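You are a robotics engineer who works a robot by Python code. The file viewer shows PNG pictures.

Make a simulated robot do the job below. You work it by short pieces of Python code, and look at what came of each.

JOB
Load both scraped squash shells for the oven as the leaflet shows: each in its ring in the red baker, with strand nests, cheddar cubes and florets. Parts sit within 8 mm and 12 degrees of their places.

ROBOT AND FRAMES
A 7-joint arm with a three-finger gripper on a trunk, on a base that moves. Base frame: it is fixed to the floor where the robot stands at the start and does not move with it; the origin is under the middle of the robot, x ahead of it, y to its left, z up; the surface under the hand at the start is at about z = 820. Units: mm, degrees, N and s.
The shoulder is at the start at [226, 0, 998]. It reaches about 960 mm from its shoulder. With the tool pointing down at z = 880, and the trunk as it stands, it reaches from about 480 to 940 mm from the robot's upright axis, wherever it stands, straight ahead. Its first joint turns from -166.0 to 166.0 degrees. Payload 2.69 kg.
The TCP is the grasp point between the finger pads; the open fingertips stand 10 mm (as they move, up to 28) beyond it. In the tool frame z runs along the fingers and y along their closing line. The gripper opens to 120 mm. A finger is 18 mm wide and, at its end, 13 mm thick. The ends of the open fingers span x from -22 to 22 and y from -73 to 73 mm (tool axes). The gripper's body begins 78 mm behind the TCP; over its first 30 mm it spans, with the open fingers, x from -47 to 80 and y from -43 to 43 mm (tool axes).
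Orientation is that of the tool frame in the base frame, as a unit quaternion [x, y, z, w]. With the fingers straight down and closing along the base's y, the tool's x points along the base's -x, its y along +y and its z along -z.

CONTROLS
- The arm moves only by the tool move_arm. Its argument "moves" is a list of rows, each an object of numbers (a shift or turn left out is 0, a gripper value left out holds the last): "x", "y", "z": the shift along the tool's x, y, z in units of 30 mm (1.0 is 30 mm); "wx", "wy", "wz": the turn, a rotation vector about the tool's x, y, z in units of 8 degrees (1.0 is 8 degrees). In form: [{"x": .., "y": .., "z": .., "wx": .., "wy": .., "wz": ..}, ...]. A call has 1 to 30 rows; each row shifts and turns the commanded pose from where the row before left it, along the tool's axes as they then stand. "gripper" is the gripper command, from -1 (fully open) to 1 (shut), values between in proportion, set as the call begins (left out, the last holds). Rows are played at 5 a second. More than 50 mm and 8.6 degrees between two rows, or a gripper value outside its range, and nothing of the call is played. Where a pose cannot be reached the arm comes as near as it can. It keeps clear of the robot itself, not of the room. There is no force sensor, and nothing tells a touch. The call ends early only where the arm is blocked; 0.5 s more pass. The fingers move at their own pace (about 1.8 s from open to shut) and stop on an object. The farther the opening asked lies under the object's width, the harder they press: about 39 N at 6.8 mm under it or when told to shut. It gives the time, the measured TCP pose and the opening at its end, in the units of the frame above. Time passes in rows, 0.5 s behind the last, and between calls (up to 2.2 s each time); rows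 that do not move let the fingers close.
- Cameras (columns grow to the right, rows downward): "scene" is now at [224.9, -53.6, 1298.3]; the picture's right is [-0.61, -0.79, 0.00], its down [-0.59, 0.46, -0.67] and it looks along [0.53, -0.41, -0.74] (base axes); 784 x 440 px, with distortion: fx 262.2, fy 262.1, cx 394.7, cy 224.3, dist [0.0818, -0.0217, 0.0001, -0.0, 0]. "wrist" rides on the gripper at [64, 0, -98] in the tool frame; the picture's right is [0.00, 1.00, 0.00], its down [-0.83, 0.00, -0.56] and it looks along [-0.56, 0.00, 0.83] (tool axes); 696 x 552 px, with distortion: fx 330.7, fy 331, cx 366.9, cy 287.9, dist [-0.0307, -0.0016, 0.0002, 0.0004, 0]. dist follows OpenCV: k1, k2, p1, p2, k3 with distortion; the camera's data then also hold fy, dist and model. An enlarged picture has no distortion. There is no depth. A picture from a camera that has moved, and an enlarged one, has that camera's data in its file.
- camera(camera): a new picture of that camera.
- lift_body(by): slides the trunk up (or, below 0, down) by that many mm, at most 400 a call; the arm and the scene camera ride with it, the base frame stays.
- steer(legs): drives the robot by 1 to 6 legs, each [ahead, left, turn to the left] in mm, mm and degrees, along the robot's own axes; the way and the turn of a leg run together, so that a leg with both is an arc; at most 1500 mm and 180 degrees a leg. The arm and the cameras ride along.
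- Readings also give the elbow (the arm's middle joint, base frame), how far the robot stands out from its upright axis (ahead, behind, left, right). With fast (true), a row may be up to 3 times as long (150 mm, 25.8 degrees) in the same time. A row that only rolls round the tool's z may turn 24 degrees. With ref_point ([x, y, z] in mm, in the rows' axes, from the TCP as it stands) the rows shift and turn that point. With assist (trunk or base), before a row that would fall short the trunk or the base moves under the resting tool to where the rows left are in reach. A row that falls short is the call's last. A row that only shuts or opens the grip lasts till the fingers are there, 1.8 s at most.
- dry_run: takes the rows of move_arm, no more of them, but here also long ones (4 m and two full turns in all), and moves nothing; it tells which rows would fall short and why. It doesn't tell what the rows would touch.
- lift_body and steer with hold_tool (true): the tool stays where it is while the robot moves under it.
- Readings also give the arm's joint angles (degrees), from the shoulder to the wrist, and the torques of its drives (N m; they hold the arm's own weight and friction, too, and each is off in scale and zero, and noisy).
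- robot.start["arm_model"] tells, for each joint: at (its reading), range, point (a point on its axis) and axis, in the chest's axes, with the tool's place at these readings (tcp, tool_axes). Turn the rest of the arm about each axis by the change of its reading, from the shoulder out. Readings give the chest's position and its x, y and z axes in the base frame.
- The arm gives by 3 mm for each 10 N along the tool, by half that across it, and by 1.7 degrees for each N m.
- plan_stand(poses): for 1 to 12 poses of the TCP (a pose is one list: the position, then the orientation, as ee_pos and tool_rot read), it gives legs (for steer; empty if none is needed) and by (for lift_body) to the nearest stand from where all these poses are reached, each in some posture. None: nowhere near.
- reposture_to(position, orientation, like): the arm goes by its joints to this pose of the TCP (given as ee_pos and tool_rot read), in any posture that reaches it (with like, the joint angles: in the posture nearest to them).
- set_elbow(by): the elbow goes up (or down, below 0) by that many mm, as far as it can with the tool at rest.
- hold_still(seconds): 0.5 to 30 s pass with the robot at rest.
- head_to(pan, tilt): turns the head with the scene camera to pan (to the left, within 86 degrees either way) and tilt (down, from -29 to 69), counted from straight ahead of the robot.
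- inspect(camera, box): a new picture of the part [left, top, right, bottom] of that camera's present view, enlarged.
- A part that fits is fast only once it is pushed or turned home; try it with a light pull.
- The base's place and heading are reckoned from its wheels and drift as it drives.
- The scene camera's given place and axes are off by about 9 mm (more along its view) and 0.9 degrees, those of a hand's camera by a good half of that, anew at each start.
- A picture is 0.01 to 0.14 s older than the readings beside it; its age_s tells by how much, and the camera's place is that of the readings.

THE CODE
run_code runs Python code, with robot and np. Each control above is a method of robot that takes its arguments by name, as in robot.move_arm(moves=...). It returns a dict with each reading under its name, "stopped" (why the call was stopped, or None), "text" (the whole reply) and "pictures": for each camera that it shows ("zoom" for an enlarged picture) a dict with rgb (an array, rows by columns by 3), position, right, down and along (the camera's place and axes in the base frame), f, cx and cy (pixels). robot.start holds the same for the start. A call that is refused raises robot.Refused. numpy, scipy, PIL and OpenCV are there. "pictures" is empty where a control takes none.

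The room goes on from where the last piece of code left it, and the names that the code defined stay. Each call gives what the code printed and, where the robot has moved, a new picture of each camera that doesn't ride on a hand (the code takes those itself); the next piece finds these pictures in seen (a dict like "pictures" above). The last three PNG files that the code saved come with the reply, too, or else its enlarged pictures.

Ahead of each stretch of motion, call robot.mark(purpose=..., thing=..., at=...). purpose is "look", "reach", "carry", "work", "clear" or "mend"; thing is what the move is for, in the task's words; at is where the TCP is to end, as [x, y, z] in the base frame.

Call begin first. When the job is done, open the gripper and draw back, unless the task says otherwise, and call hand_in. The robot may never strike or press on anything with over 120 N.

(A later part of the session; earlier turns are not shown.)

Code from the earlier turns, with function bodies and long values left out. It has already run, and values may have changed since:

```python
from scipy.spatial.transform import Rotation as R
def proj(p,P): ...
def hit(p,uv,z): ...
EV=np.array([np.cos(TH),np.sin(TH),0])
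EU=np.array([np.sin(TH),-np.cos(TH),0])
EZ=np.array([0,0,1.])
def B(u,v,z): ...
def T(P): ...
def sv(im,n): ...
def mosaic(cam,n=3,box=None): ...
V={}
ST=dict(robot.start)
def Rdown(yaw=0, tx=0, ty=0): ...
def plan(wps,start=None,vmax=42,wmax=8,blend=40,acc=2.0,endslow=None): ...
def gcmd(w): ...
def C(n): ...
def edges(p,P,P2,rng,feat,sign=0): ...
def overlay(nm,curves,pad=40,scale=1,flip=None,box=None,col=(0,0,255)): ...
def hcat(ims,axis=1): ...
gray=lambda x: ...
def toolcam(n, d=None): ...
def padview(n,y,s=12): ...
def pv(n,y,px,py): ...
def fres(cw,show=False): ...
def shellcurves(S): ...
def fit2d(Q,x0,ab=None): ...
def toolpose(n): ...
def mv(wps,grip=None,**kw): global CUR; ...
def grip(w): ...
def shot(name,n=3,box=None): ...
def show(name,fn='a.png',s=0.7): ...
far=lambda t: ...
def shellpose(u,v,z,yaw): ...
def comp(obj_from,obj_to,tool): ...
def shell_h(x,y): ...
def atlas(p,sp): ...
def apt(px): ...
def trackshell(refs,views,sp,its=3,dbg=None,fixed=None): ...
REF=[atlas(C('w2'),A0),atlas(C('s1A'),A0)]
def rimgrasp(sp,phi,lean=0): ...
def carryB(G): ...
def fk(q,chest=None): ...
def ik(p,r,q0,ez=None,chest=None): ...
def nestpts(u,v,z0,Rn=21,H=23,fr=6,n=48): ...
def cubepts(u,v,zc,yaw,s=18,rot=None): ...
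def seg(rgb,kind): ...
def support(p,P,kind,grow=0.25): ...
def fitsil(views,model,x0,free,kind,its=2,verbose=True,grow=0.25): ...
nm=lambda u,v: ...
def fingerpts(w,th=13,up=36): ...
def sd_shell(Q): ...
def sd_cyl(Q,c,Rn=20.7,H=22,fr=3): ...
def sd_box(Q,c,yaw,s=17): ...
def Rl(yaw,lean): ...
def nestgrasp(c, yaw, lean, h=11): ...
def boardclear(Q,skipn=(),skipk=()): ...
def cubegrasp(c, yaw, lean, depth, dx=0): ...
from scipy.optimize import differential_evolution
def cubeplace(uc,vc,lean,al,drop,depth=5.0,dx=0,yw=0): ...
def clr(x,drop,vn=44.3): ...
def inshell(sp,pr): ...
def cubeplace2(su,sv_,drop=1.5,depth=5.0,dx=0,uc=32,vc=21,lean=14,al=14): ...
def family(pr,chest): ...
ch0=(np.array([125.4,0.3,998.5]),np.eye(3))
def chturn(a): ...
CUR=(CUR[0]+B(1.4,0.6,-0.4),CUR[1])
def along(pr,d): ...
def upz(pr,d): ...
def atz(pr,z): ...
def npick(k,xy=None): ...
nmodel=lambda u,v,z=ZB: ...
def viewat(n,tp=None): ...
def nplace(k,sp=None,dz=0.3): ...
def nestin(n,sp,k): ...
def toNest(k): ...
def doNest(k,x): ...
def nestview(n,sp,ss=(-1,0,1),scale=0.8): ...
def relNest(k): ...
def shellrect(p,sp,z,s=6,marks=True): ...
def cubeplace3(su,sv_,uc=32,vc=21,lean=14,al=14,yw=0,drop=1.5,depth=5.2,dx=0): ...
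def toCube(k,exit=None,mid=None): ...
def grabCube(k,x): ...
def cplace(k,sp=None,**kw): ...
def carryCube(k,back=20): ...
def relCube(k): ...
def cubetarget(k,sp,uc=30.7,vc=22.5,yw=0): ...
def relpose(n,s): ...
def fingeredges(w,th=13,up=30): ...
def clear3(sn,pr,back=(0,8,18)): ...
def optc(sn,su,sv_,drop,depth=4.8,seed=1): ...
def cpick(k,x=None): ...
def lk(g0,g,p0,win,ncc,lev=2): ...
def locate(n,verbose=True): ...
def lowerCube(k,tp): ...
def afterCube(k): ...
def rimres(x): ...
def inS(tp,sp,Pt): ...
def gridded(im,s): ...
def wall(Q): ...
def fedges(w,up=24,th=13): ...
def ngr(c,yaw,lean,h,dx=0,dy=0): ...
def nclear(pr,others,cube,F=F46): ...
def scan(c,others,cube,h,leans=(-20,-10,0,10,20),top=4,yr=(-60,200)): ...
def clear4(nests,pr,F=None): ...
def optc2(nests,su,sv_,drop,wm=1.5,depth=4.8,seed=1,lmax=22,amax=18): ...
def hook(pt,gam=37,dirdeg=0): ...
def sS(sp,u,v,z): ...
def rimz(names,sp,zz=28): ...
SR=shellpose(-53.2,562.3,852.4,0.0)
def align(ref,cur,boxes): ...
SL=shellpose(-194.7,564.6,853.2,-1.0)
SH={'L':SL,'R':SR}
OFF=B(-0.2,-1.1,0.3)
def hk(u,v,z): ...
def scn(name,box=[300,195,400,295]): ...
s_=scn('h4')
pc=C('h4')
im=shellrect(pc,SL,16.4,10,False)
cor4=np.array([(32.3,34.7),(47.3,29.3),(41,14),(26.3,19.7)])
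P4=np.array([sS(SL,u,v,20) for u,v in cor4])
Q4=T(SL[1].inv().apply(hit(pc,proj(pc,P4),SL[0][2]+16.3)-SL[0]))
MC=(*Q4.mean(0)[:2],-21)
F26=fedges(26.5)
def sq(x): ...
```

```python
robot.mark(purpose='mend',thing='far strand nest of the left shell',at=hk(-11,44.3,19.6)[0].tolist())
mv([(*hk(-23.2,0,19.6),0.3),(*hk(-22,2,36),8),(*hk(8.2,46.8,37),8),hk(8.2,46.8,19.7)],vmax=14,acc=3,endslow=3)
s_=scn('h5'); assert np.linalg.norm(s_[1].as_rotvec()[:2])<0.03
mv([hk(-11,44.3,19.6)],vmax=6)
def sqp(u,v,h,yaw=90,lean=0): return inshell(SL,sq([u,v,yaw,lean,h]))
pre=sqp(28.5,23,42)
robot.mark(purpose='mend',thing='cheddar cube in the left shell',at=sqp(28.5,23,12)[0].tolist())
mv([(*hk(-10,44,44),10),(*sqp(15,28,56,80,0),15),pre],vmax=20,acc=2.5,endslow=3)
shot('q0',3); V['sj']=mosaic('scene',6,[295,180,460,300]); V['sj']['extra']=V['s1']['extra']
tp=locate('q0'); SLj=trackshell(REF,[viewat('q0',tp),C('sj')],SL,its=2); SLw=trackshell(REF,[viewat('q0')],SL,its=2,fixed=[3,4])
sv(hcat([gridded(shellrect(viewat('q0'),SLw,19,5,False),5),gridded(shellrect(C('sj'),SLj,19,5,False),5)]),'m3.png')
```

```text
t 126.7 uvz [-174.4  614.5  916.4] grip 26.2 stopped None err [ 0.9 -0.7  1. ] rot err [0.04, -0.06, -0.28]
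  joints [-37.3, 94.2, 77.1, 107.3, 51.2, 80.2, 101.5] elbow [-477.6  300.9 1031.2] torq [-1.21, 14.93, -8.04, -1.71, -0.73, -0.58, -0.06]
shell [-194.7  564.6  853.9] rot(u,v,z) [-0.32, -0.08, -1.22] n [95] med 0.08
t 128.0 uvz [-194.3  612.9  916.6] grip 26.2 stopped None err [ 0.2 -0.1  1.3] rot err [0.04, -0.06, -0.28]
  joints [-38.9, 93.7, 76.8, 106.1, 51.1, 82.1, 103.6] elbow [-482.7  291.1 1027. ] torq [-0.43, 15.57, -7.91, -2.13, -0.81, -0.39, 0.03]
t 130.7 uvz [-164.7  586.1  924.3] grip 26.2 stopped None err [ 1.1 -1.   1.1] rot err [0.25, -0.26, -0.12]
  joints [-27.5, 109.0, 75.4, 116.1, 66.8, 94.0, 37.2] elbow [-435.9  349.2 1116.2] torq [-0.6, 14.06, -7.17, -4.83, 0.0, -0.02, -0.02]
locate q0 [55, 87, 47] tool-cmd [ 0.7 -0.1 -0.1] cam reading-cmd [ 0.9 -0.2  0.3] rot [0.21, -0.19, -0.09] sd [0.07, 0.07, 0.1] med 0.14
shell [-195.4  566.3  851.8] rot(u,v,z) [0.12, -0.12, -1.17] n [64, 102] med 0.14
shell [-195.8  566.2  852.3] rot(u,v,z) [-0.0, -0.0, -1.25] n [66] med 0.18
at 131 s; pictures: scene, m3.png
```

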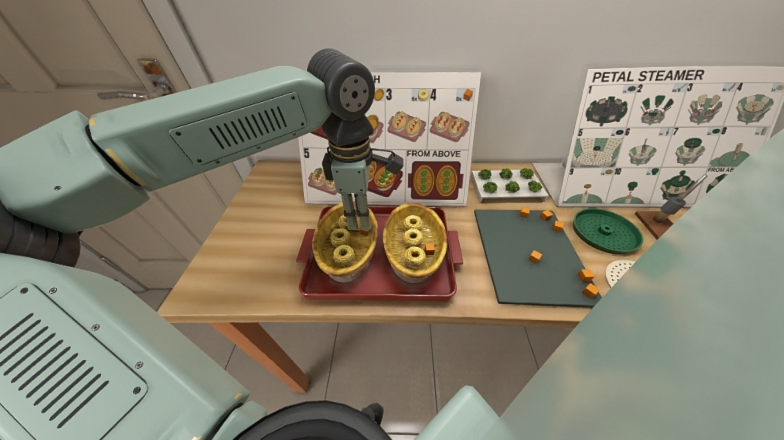

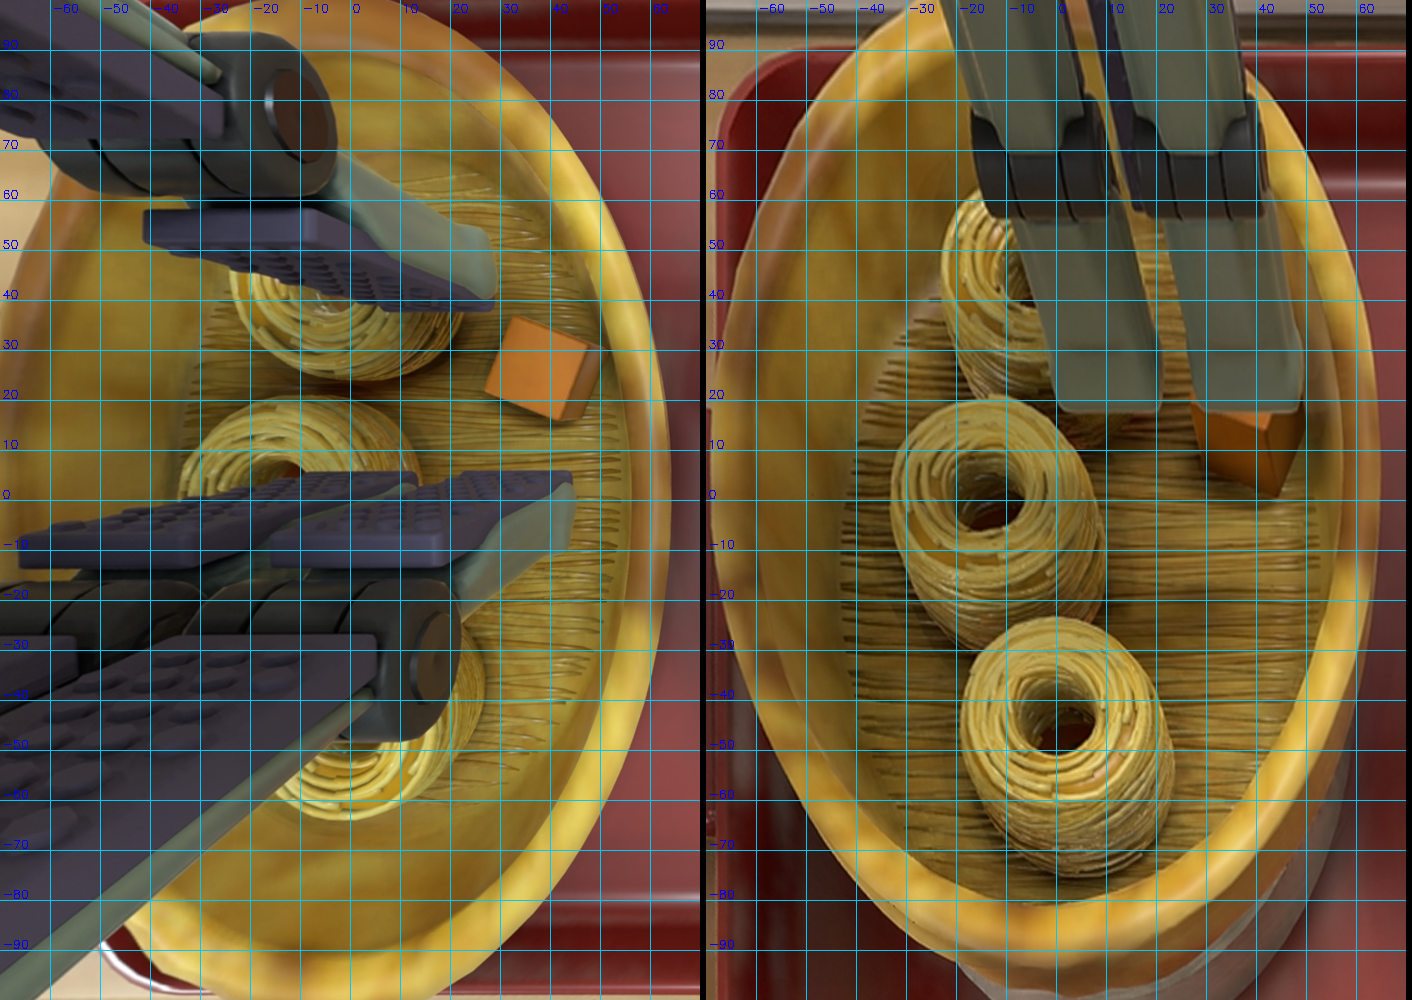

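```python
SL=shellpose(-195.3,565.8,852.4,-1.15); SH['L']=SL
def sqc(sp,u,v,h,yaw=90,lean=0): return inshell(sp,sq([u,v,yaw,lean,h]))
NL=[(-3.5,44.5),(-13.7,0.5),(-0.3,-44)]; MC=(36.2,26.5,-21.5); F33=fedges(33)
for a in((32.5,23.3,30),(31.6,23.3,24),(30.6,23.3,19.5),(28.8,23.3,12)): print(a,np.round(nclear(sq([a[0],a[1],90,0,a[2]]),NL,MC,F33),1))
S_=(SLw[0],R.from_euler('z',-1.2,degrees=True))
mv([(*sqc(S_,32.5,23.3,31),4),sqc(S_,30.6,23.3,19.5)],grip=33,vmax=6,acc=2.5)
shot('q1',3,[0,20,696,490]); Sw=trackshell(REF,[viewat('q1')],S_,its=2,fixed=[3,4]); tp=locate('q1')
print('hand in shell',inS(CUR,Sw,np.array([[0,0,28.]])),inS(tp,SL,np.array([[0,0,28.]])))
sv(overlay(viewat('q1'),[cubepts(*T(sS(Sw,36.2,26.5,7.7)),-22.7,17)],scale=1.5,pad=260),'q1.png')
```

```text
(32.5, 23.3, 30) [ 4.1  7.7 13.8]
(31.6, 23.3, 24) [3.3 2.8 7.9]
(30.6, 23.3, 19.5) [3.2 1.7 3.7]
(28.8, 23.3, 12) [ 2.6 -0.1  2.1]
t 132.2 uvz [-163.4  587.7  901.7] grip 33.3 stopped None err [ 1.3 -1.1  1.9] rot err [0.25, -0.26, -0.32]
  joints [-27.1, 107.7, 77.9, 117.3, 69.0, 92.2, 36.6] elbow [-433.   349.5 1111. ] torq [-1.14, 13.64, -7.17, -3.79, 0.0, 0.03, -0.01]
shell [-196.3  565.9  851.3] rot(u,v,z) [-0.0, -0.0, -1.4] n [33] med 0.24
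locate q1 [54, 60, 38] tool-cmd [1.3 0.6 1.4] cam reading-cmd [ 1.3 -0.4  2.4] rot [0.11, -0.27, -0.26] sd [0.07, 0.06, 0.11] med 0.20
hand in shell [[31.  23.7 20.4]] [[31.3 24.3 20.7]]
at 132 s; pictures: scene, q1.png
```

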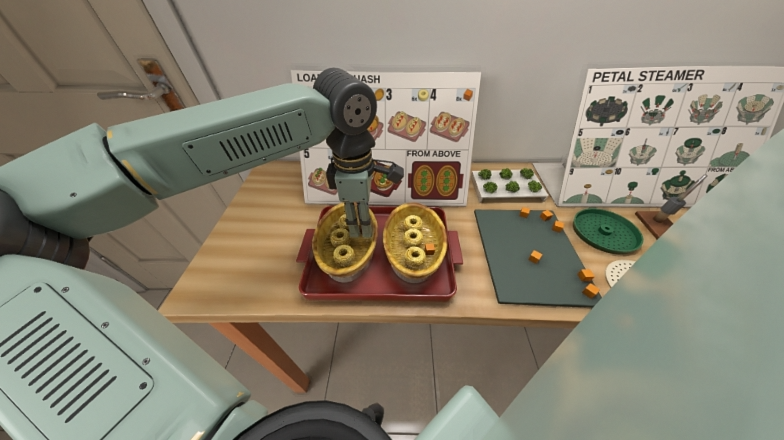

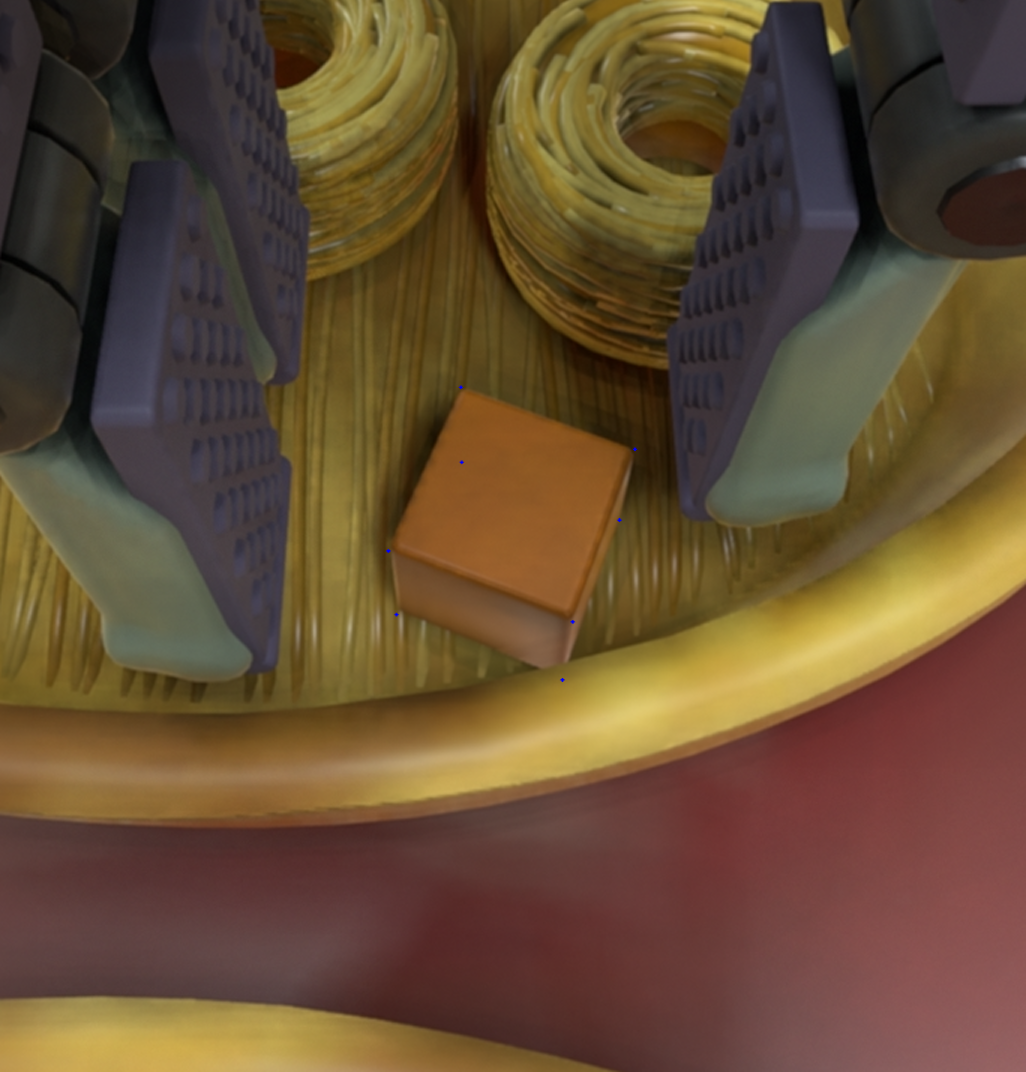

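```python
mv([(CUR[0]+SL[1].apply(B(-2.4,-1.2,-8.5)),CUR[1])],vmax=4)
shot('q2',3,[0,20,696,490]); tp=locate('q2'); Sw2=trackshell(REF,[viewat('q2',tp)],SL,its=2)
print('hand in shell',inS(tp,SL,np.array([[0,0,28.]])))
assert np.linalg.norm(Sw2[0]-SL[0])<3
grip(14)
shot('q3',3,[0,20,696,490]); tp=locate('q3'); print('hand in shell',inS(tp,SL,np.array([[0,0,28.]])))
sv(hcat([overlay(viewat('q3',tp),[cubepts(*T(sS(SL,30.7,22.5,7.7)),-1.2,17)],scale=1.2,pad=260),gridded(shellrect(viewat('q3',tp),SL,16.3,5,False),5)]),'q1.png')
```

```text
t 133.3 uvz [-167.3  586.4  891.7] grip 33.3 stopped None err [-0.1 -1.3  0.4] rot err [0.25, -0.26, -0.32]
  joints [-27.6, 107.0, 78.8, 118.1, 70.0, 91.5, 36.7] elbow [-437.2  349.2 1107.5] torq [-1.24, 13.69, -7.23, -3.64, 0.03, -0.04, -0.01]
locate q2 [50, 32, 37] tool-cmd [ 0.6  0.4 -0.1] cam reading-cmd [ 0.4 -1.5  0.9] rot [0.14, -0.2, -0.26] sd [0.07, 0.06, 0.11] med 0.23
shell [-194.9  566.5  852.7] rot(u,v,z) [-0.46, 0.28, -1.03] n [34] med 0.25
hand in shell [[28.2 22.9 10.7]]
t 134.5 uvz [-167.3  586.4  891.7] grip 17.7 stopped None err [-0.2 -1.3  0.4] rot err [0.2, -0.16, -0.43]
  joints [-27.6, 107.0, 78.8, 118.1, 70.0, 91.5, 36.7] elbow [-437.2  349.2 1107.5] torq [-0.79, 14.02, -7.14, -3.87, -0.01, 0.07, 0.01]
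locate q3 [59, 26, 38] tool-cmd [ 0.5  0.2 -0.1] cam reading-cmd [ 0.4 -1.6  0.9] rot [0.15, -0.18, -0.25] sd [0.08, 0.07, 0.11] med 0.29
hand in shell [[28.1 22.7 10.8]]
at 135 s; pictures: scene, q1.png
```

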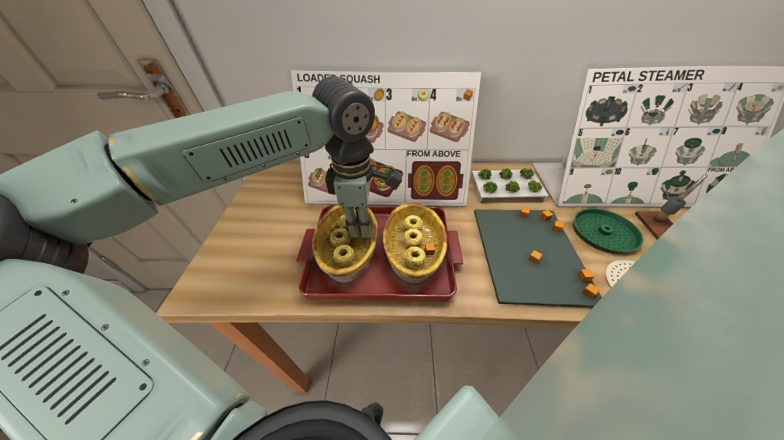

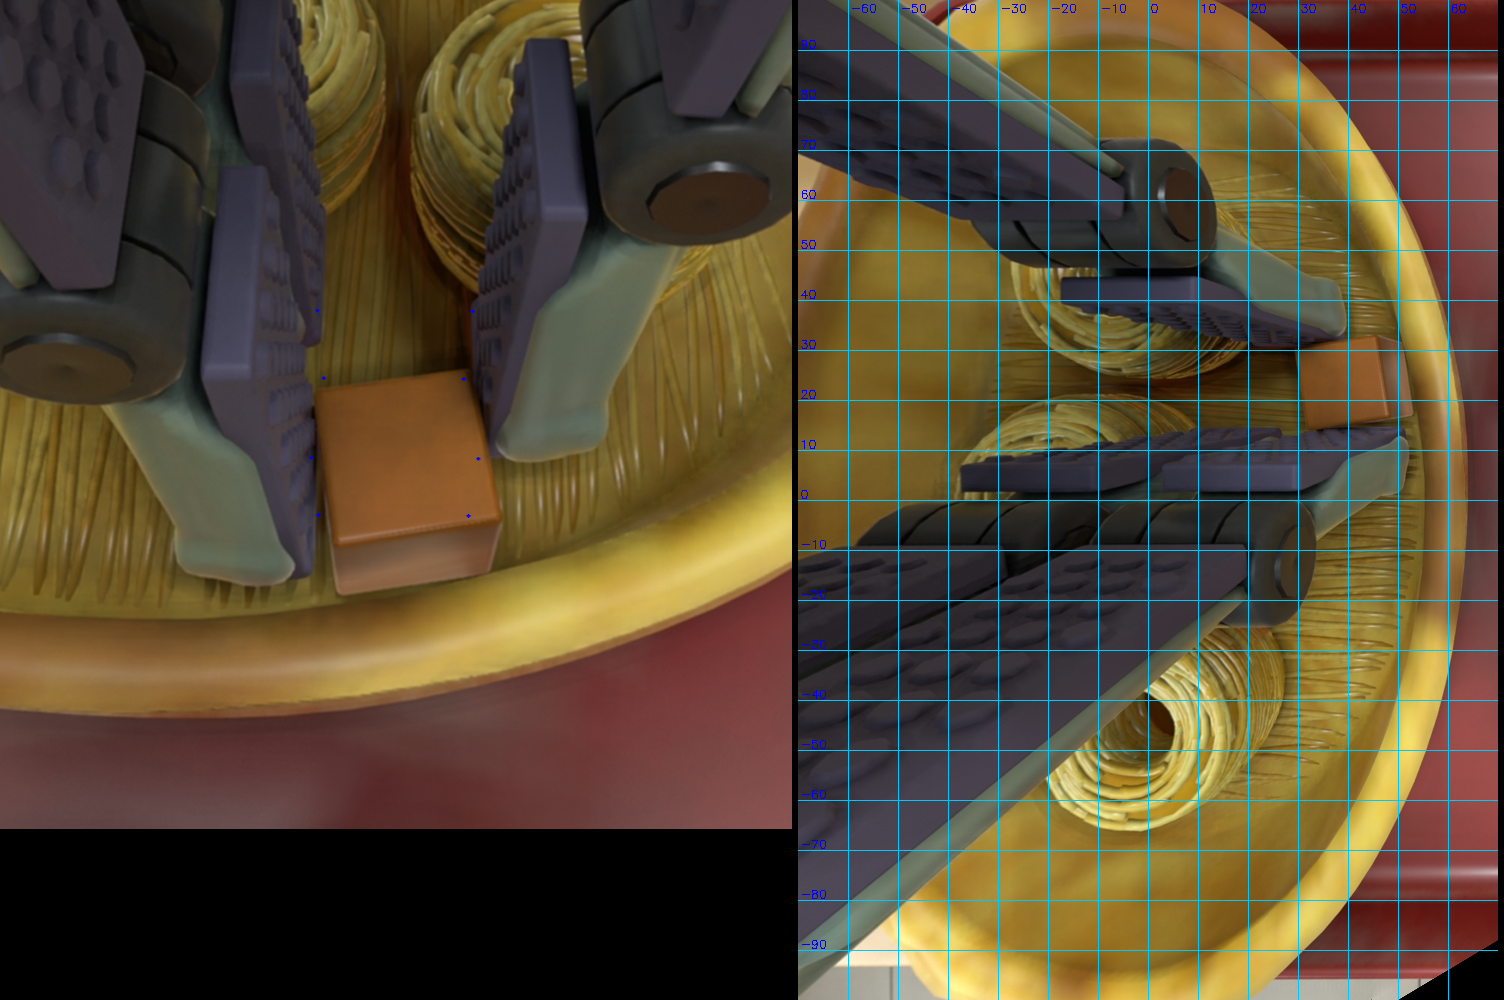

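```python
cq=np.array([(30,31),(46.6,33),(48.2,16.3),(31.6,14.3)]); cc_=cq.mean(0); cy=6.3
pw=viewat('q3',tp)
cube0=(sS(SL,*cc_,7.7),SL[1]*R.from_euler('z',cy,degrees=True))
def cubeat(u,v,yaw,th,lift):
    r=R.from_euler('z',yaw,degrees=True);piv=B(u,v,-1)+r.apply(EU*8.7);rt=r*R.from_rotvec(EV*np.radians(th))
    return inshell(SL,(piv+rt.apply(B(-8.7,0,8.7))+EZ*lift,rt))
def rel(sp,pr): return sp[1].inv().apply(pr[0]-sp[0]),sp[1].inv()*pr[1]
F22=np.concatenate([fedges(17.7),fedges(22)])
for u,v,yaw,th,lift in((39.1,23.6,6.3,0,0),(38,23,5,8,2),(35,22.5,3,16,3),(31.5,22,2,22,1.5),(31.5,22,0,22,1.5),(31.5,22,2,25,1.5),(31,22,2,20,3),(31.5,21.5,2,20,2)):
    pr=comp(cube0,cubeat(u,v,yaw,th,lift),tp); print((u,v,yaw,th,lift),np.round(clear4(NL,rel(SL,pr),F22),1),family(pr,ch0))
```

```text
(39.1, 23.6, 6.3, 0, 0) [ 1.9 -0.7 22.4  2.9] 1040:(94,102,33) 1080:(101,95,35) 1110:(107,90,36) 1140:(112,85,38) 1165:(117,81,40)
(38, 23, 5, 8, 2) [ 3.2 -0.2 22.9  3.1] 1040:(94,110,30) 1080:(101,103,32) 1110:(107,98,33) 1140:(112,92,35) 1165:(117,88,36)
(35, 22.5, 3, 16, 3) [ 3.3  1.9 23.6  4.5] 1080:(101,110,30) 1110:(107,104,31) 1140:(112,99,32) 1165:(117,95,34)
(31.5, 22, 2, 22, 1.5) [ 2.3  3.5 23.9  4.3] 1080:(102,114,28) 1110:(107,109,29) 1140:(112,104,30) 1165:(117,99,32)
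(31.5, 22, 0, 22, 1.5) [ 3.   3.3 24.6  4.7] 1080:(101,114,30) 1110:(107,109,31) 1140:(112,103,32) 1165:(117,99,33)
(31.5, 22, 2, 25, 1.5) [ 3.4  5.6 24.5  2.6] 1110:(107,111,28) 1140:(112,106,29) 1165:(117,101,30)
(31, 22, 2, 20, 3) [ 1.1  3.4 23.7  6.4] 1080:(101,113,29) 1110:(107,107,30) 1140:(112,102,32) 1165:(117,98,33)
(31.5, 21.5, 2, 20, 2) [ 1.6  2.5 23.1  5.8] 1080:(101,113,29) 1110:(107,107,30) 1140:(112,102,31) 1165:(117,98,33)
at 135 s; pictures: none, as the robot has not moved
```

```python
d=tp[0]-CUR[0]; dR=CUR[1]*tp[1].inv()
def tocmd(pr): return pr[0]-d,dR*pr[1]
w=[(*tocmd(comp(cube0,cubeat(*a),tp)),3) for a in((38.3,23.2,5,8,2),(35,22.5,2.5,16,3),(31.3,22.2,0,22,1.8))]
robot.mark(purpose='mend',thing='cheddar cube in the left shell',at=w[-1][0].tolist())
mv(w,vmax=6,wmax=4.5)
shot('q4',3,[0,20,696,490]); tp4=locate('q4'); print(np.round(clear4(NL,rel(SL,tp4),F22),1),'grip',ST['grip_width'])
cN=comp(tp,tp4,cube0); print('cube',T(SL[1].inv().apply(cN[0]-SL[0])))
sv(overlay(viewat('q4',tp4),[cubepts(*T(cN[0]),0,17,cN[1])],scale=1.2,pad=300),'q1.png')
```

```text
t 136.2 uvz [-159.   586.9  898. ] grip 17.7 stopped None err [-0.2 -0.4  0.5] rot err [0.27, -0.23, -0.37]
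  joints [-15.2, 117.1, 86.1, 118.2, 74.8, 100.2, 33.8] elbow [-379.   397.  1161.7] torq [-0.77, 13.9, -6.56, -4.65, 0.33, 0.71, -0.03]
locate q4 [42, 6, 50] tool-cmd [1.1 0.5 0.7] cam reading-cmd [-0.8 -1.7  0.9] rot [0.15, -0.09, -0.24] sd [0.09, 0.13, 0.13] med 0.08
[ 3.3  4.4 25.4  4.9] grip 17.7
cube [35.8 22.6 12.9]
at 136 s; pictures: scene, q1.png
```

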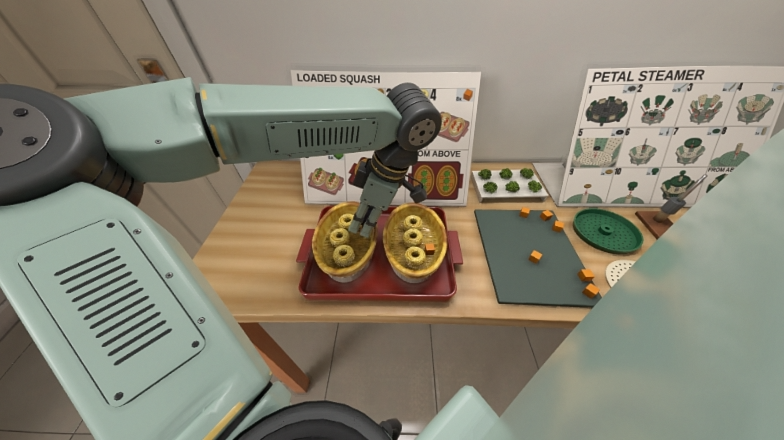

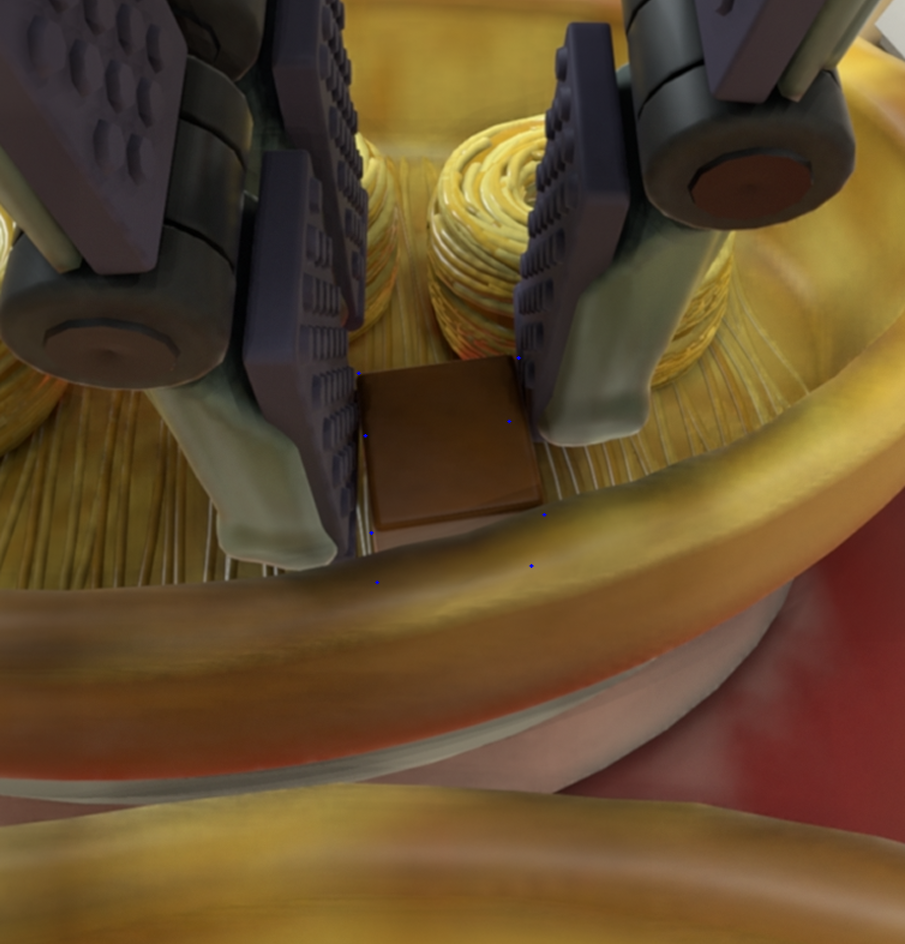

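```python
grip(22)
shot('q5',3,[0,20,696,490]); tp5=locate('q5')
sv(hcat([overlay(viewat('q5',tp5),[cubepts(*T(sS(SL,30.7,22.5,7.7)),-1.2,17)],scale=1.2,pad=260),gridded(shellrect(viewat('q5',tp5),SL,16.3,5,False),5)]),'q1.png')
MC=(31.3,22.5,0); NL[1]=(-14.3,0.5)
print('regrip c',scan(NL[1],[NL[0],NL[2]],MC,17,yr=(-40,220),top=6))
print('regrip f',scan(NL[0],[(0,0),NL[2]],MC,17.5,yr=(-60,220),top=6))
print('regrip f, c away',scan(NL[0],[NL[1],NL[2]],MC,17.5,yr=(-60,220),top=6))
for drop in(6.5,8,10):
    x,c=optc2([NL[0],(0,0),NL[2]],-1,1,drop);print(drop,np.round(x,1),np.round(c,1))
```

```text
t 136.8 uvz [-158.7  586.9  898.1] grip 21.9 stopped None err [ 0.  -0.4  0.6] rot err [0.27, -0.23, -0.37]
  joints [-15.1, 117.1, 86.1, 118.2, 74.7, 100.2, 33.8] elbow [-373.6  397.  1157.5] torq [-1.18, 13.28, -6.74, -4.63, 0.27, 0.59, 0.06]
locate q5 [40, 5, 49] tool-cmd [1.4 0.5 0.8] cam reading-cmd [-0.6 -1.8  1. ] rot [0.15, -0.07, -0.28] sd [0.1, 0.13, 0.13] med 0.08
regrip c y184 l-10 [4.5 2.8 2.9] | y184 l-20 [4.3 2.6 4.5] | y-8 l-20 [ 3.2 13.1  8.5] | y8 l20 [ 3.1 13.6  4. ] | y-4 l-10 [ 2.9 14.5  6.8] | y4 l10 [ 2.8 14.9  3.2]
regrip f y40 l-20 [ 1.9  0.5 22.3] | y20 l20 [ 1.   0.9 12. ] | y204 l-20 [ 1.  10.4  2. ] | y172 l0 [0.9 4.9 1.1] | y172 l10 [0.5 5.2 2.5] | y24 l10 [ 0.2  0.  14.4]
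regrip f, c away y204 l-20 [1.  3.6 2. ] | y172 l0 [ 0.9 15.5  1.1] | y172 l10 [ 0.5 15.8  2.5] | y172 l20 [ 0.2 16.5  3.9] | y148 l-20 [ 0.2 -0.2 -1. ] | y196 l-10 [-0.2  8.5 -1.1]
6.5 [32.4 20.5  5.1 15.9  2.9  0.1] [ 0.2  0.4 27.6  1.7]
8 [31.3 20.6  1.2 16.3  3.   1.1] [ 0.5  0.5 27.4  2. ]
10 [31.5 20.6  0.1 14.4  3.   1.1] [ 0.7  1.7 26.8  2.2]
at 137 s; pictures: scene, q1.png
```

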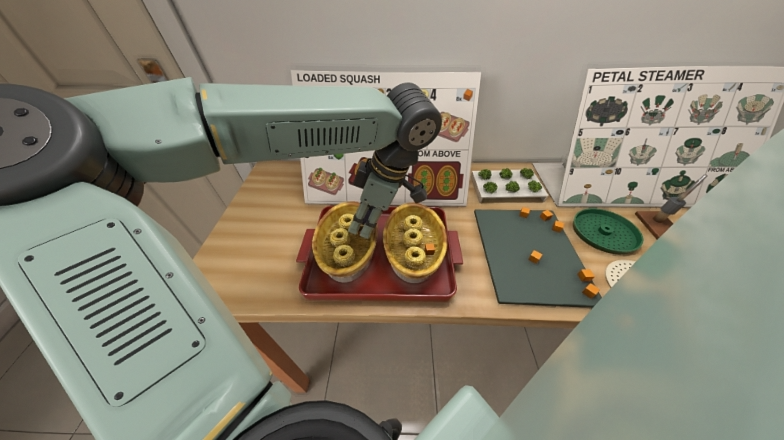

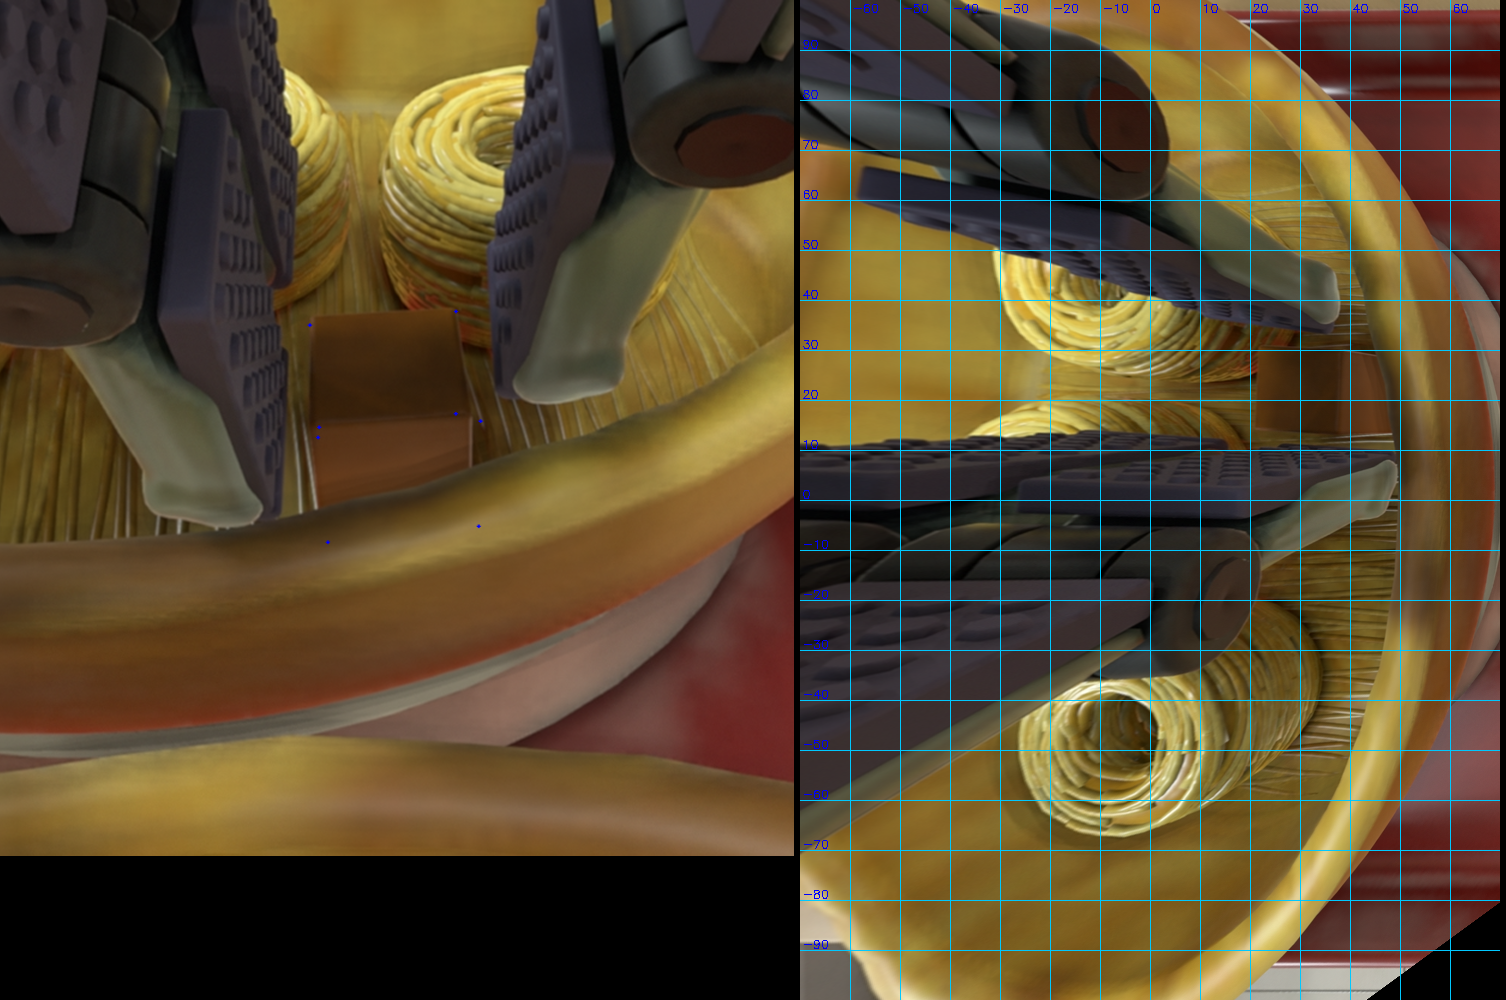

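```python
HK2=np.array([22,11+13,28.0])
def hk2(u,v,z,gam=34):
    r=R.from_rotvec(EV*np.radians(gam))*Rdown(135); return sS(SL,u,v,z)-r.apply(HK2)-OFF,r
OFF=B(0.9,0.2,0.5)
for gam in(30,34,37):
    for u,v in((-12.5,0.5),(7.5,0),(-1.5,44.5),(8.3,45)):
        pr=hk2(u,v,19.8,gam);Q=T(SL[1].inv().apply(pr[0]+OFF+pr[1].apply(fedges(22,50))-SL[0])); print(gam,(u,v),'wall %.1f'%wall(Q).min(),'cube %.1f'%sd_box(Q,np.array([30,22,7.7]),0).min(),family(pr,ch0))
    w=[(*upz(CUR,26),10),(*hk2(-12.5,0.5,42,gam),8),hk2(-12.5,0.5,19.8,gam),hk2(7.5,0,19.8,gam),hk2(-1.5,44.5,37,gam),hk2(8.3,45,19.8,gam)]
    print(robot.dry_run(moves=plan(w,start=CUR))['text'][:200])
```

```text
30 (-12.5, 0.5) wall 14.4 cube 33.8 1140:(112,110,-15) 1165:(117,105,-14)
30 (7.5, 0) wall 25.8 cube 19.5 1140:(112,111,-18) 1165:(117,106,-17)
30 (-1.5, 44.5) wall 11.5 cube 26.0 1140:(112,109,-12) 1165:(117,105,-11)
30 (8.3, 45) wall 14.0 cube 19.8 1140:(112,110,-13) 1165:(117,105,-12)
every row is in reach
34 (-12.5, 0.5) wall 17.3 cube 32.9 1140:(112,113,-17) 1165:(117,108,-16)
34 (7.5, 0) wall 29.6 cube 19.2 1140:(112,114,-20) 1165:(117,109,-19)
34 (-1.5, 44.5) wall 13.9 cube 25.5 1140:(112,112,-14) 1165:(117,107,-13)
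34 (8.3, 45) wall 16.7 cube 19.5 1140:(112,112,-15) 1165:(117,108,-14)
every row is in reach
37 (-12.5, 0.5) wall 19.5 cube 32.0 1165:(117,110,-18)
37 (7.5, 0) wall 32.5 cube 18.9 1165:(117,111,-20)
37 (-1.5, 44.5) wall 15.7 cube 25.0 1140:(113,114,-15) 1165:(117,109,-14)
37 (8.3, 45) wall 18.7 cube 19.3 1140:(113,114,-16) 1165:(117,110,-15)
every row is in reach
at 137 s; pictures: scene
```

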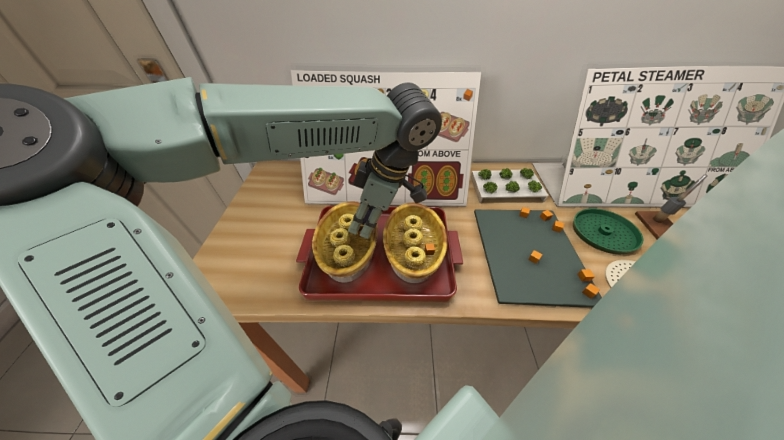

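```python
robot.mark(purpose='mend',thing='middle strand nest of the left shell',at=hk2(7.3,0.2,20)[0].tolist())
mv([(*upz(CUR,28),10),(*hk2(-9,2,48),10),hk2(-12.5,0.5,31)],vmax=18,acc=2.5,endslow=3)
shot('k0',3); V['sk']=mosaic('scene',6,[295,180,460,300]); V['sk']['extra']=V['s1']['extra']; tp=locate('k0')
sv(hcat([gridded(shellrect(viewat('k0',tp),SL,20,5,False),5),gridded(shellrect(C('sk'),SL,20,5,False),5)]),'m3.png')
```

```text
t 139.4 uvz [-220.6  566.8  925.4] grip 21.9 stopped None err [-0.6 -1.   1.1] rot err [0.01, -0.17, -0.05]
  joints [-20.1, 120.3, 85.5, 121.6, 77.8, 108.2, -15.6] elbow [-382.8  374.  1177.5] torq [-1.35, 12.95, -6.33, -4.82, 0.39, 0.86, 0.06]
locate k0 [105, 0, 1] tool-cmd [ 1.2 -0.2 -0.6] cam reading-cmd [ 0.5 -1.8  1.6] rot [-0.06, -0.14, -0.03] sd [0.09, 0.1, 0.13] med 0.23
at 139 s; pictures: scene, m3.png
```

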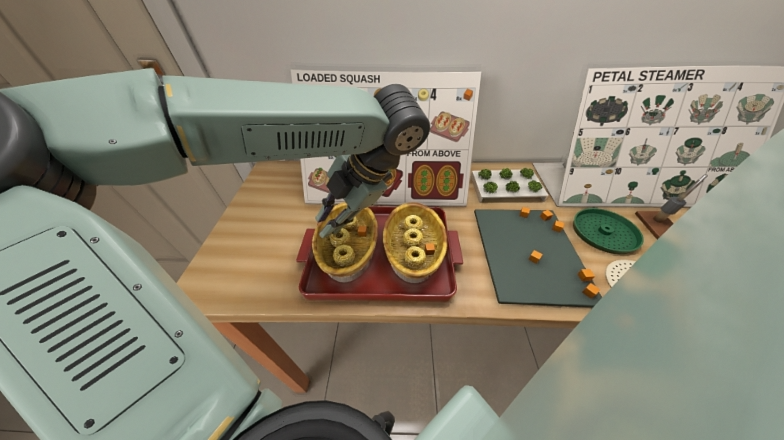

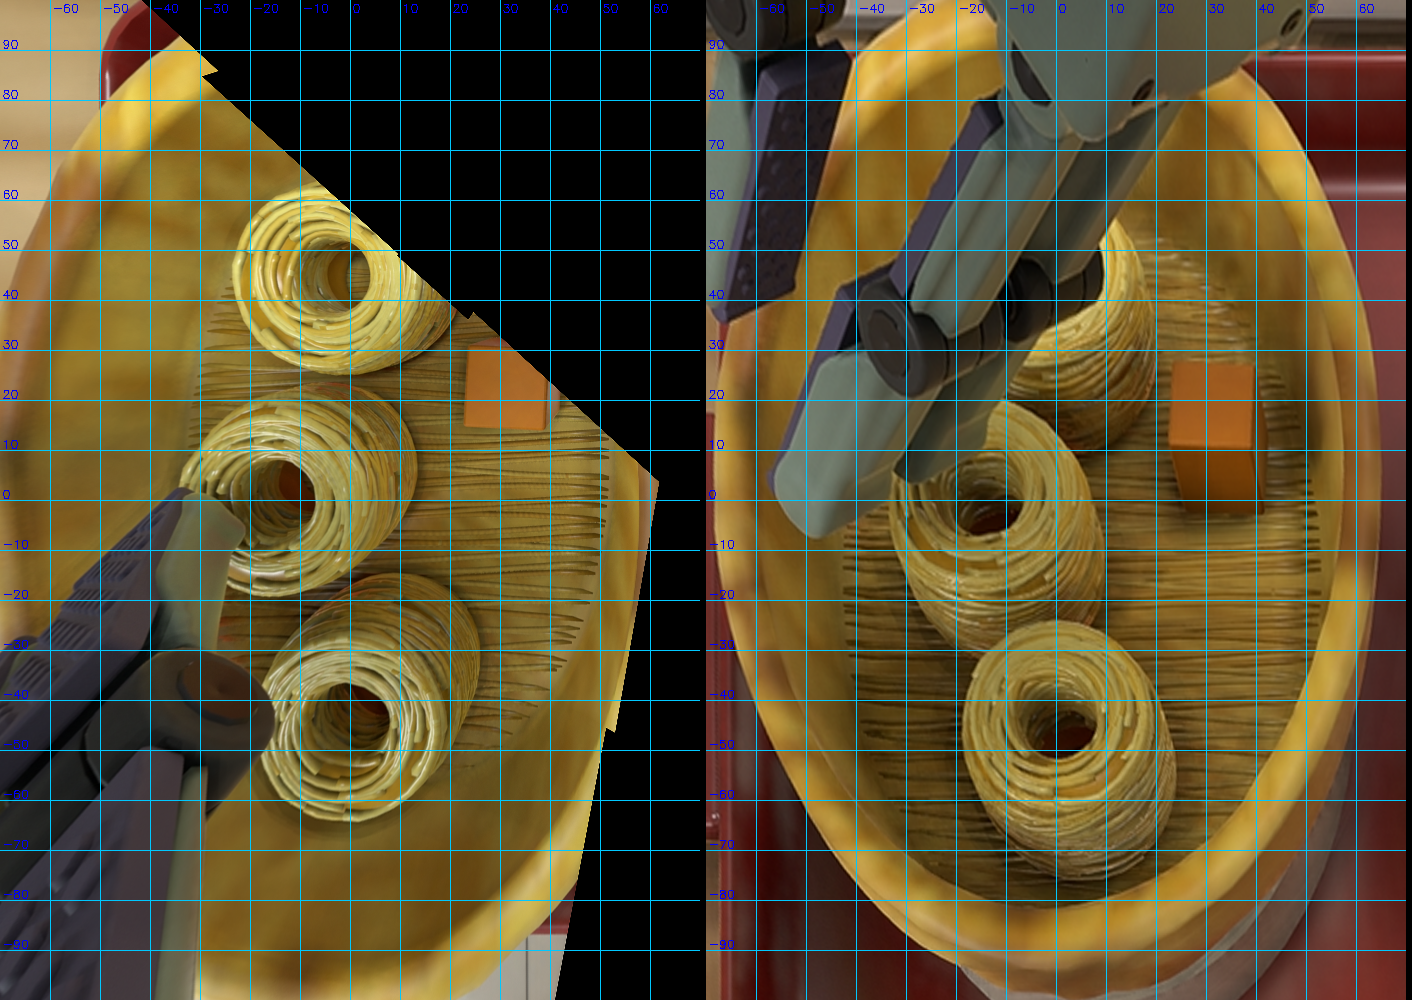

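```python
OFF=B(1.1,-0.1,0.0)
mv([(*hk2(-12.3,0.3,20.0),1.0),hk2(6.5,0.1,20.0)],vmax=6,acc=2)
shot('k1',3,[0,0,696,420]); tp=locate('k1')
V['sk']=mosaic('scene',6,[300,195,400,295]); V['sk']['extra']=V['s1']['extra']
sv(hcat([gridded(shellrect(viewat('k1',tp),SL,20,5,False),5),gridded(shellrect(C('sk'),SL,20,5,False),5)]),'m3.png')
```

```text
t 141.1 uvz [-202.5  566.9  915.3] grip 21.9 stopped None err [-1.2 -0.3  1.5] rot err [0.01, -0.17, -0.05]
  joints [-16.6, 119.9, 87.2, 121.5, 77.3, 107.9, -18.7] elbow [-372.2  385.6 1175.8] torq [-0.16, 13.09, -5.88, -4.78, 0.23, 0.83, -0.02]
locate k1 [110, 0, 1] tool-cmd [ 1.3  0.7 -0.1] cam reading-cmd [ 0.2 -0.9  1.2] rot [-0.04, -0.17, -0.0] sd [0.08, 0.11, 0.13] med 0.20
at 141 s; pictures: scene, m3.png
```

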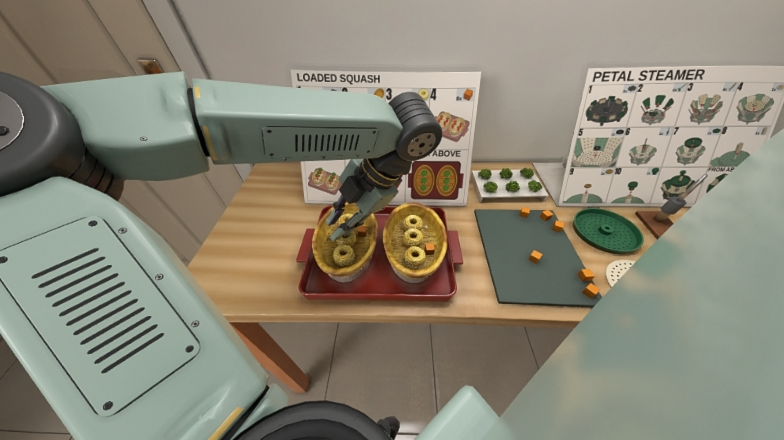

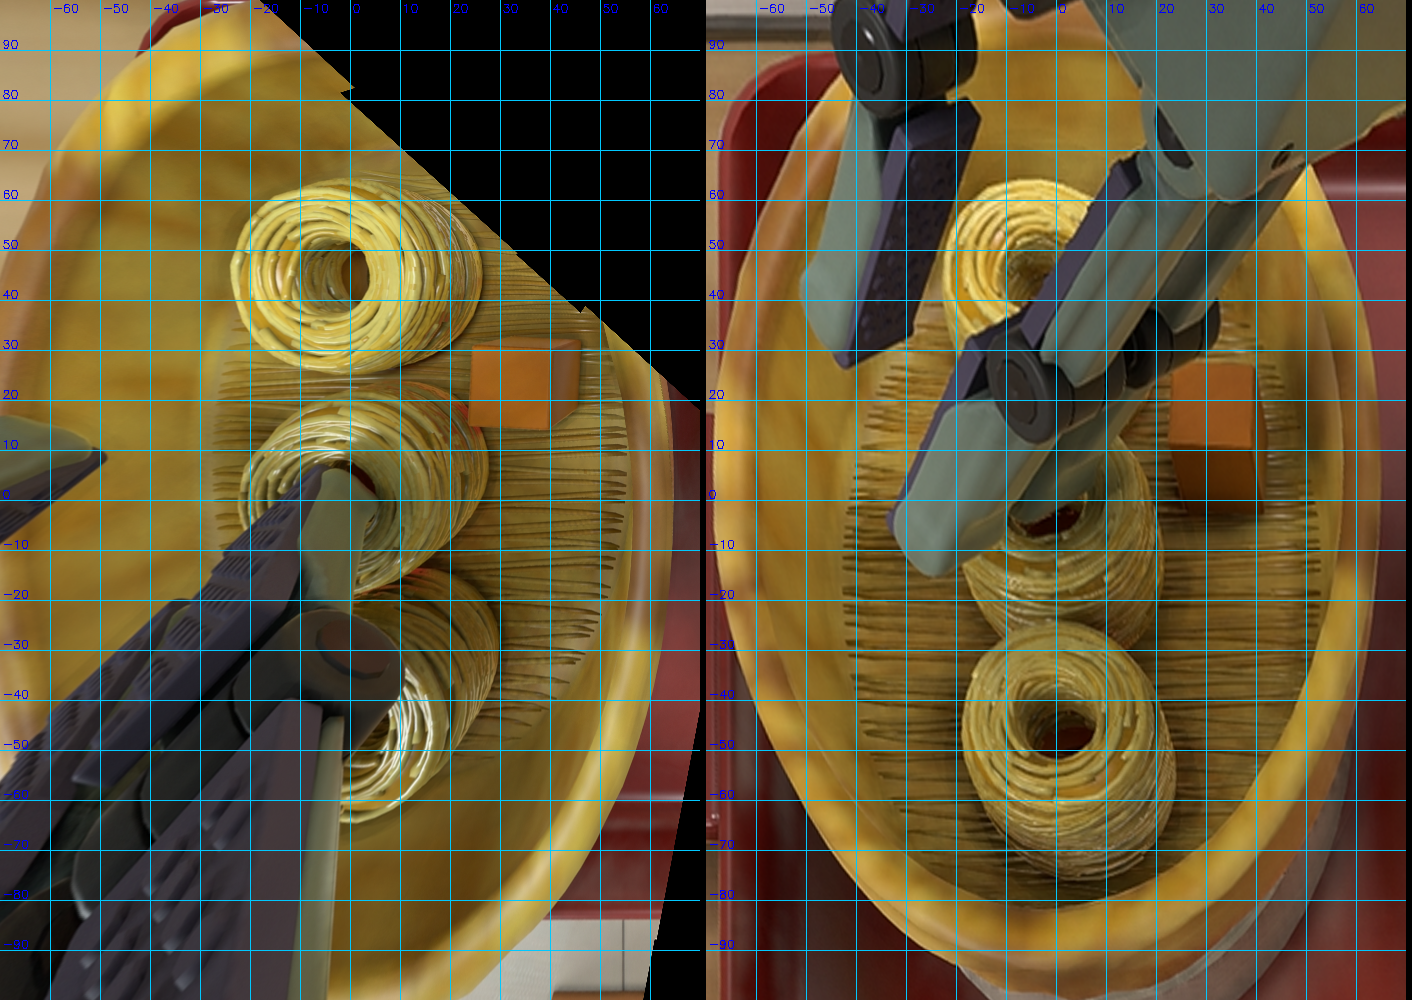

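```python
mv([hk2(9.5,-0.1,20.0)],vmax=4)
robot.mark(purpose='mend',thing='far strand nest of the left shell',at=hk2(9.8,44.8,20)[0].tolist())
mv([(*hk2(8,2,36),8),(*hk2(-1.3,44.5,37),8),hk2(-1.3,44.5,20.0)],vmax=14,acc=2.5,endslow=3)
mv([hk2(9.6,44.6,20.0)],vmax=5)
shot('k2',3,[0,0,696,420]); tp=locate('k2')
V['sk']=mosaic('scene',6,[295,180,460,300]); V['sk']['extra']=V['s1']['extra']; sr=trackshell(REF,[C('sk')],SR,its=2)
sv(hcat([gridded(shellrect(viewat('k2',tp),SL,20,5,False),5),gridded(shellrect(C('sk'),sr,20,5,False),5)]),'m3.png')
```

```text
t 141.6 uvz [-197.8  566.4  913.8] grip 21.9 stopped None err [ 0.4 -0.6 -0. ] rot err [-0.07, -0.1, -0.05]
  joints [-16.2, 119.9, 87.2, 121.4, 77.1, 107.9, -18.9] elbow [-373.3  383.9 1172.8] torq [-0.16, 13.81, -5.93, -5.28, 0.27, 0.95, -0.01]
t 143.6 uvz [-207.9  610.5  915. ] grip 21.9 stopped None err [ 0.2 -1.3  1.2] rot err [-0.07, -0.1, -0.05]
  joints [-13.1, 118.9, 90.7, 113.3, 80.8, 107.8, -13.1] elbow [-365.3  401.4 1168.3] torq [-0.73, 14.52, -6.73, -5.15, 0.47, 0.83, 0.07]
t 144.7 uvz [-196.3  612.1  915.2] grip 21.9 stopped None err [0.9 0.4 1.4] rot err [-0.07, -0.1, -0.05]
  joints [-11.4, 118.9, 90.9, 112.9, 80.2, 108.1, -14.3] elbow [-353.6  406.8 1167.2] torq [-0.42, 15.1, -6.59, -5.16, 0.32, 0.92, -0.03]
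locate k2 [90, 0, 27] tool-cmd [1.7 1.5 0.4] cam reading-cmd [ 1.2 -0.4  1.7] rot [-0.09, -0.1, 0.05] sd [0.1, 0.08, 0.07] med 0.21
shell [-52.6 561.6 852.5] rot(u,v,z) [0.05, -0.0, -0.06] n [113] med 0.09
at 145 s; pictures: scene, m3.png
```

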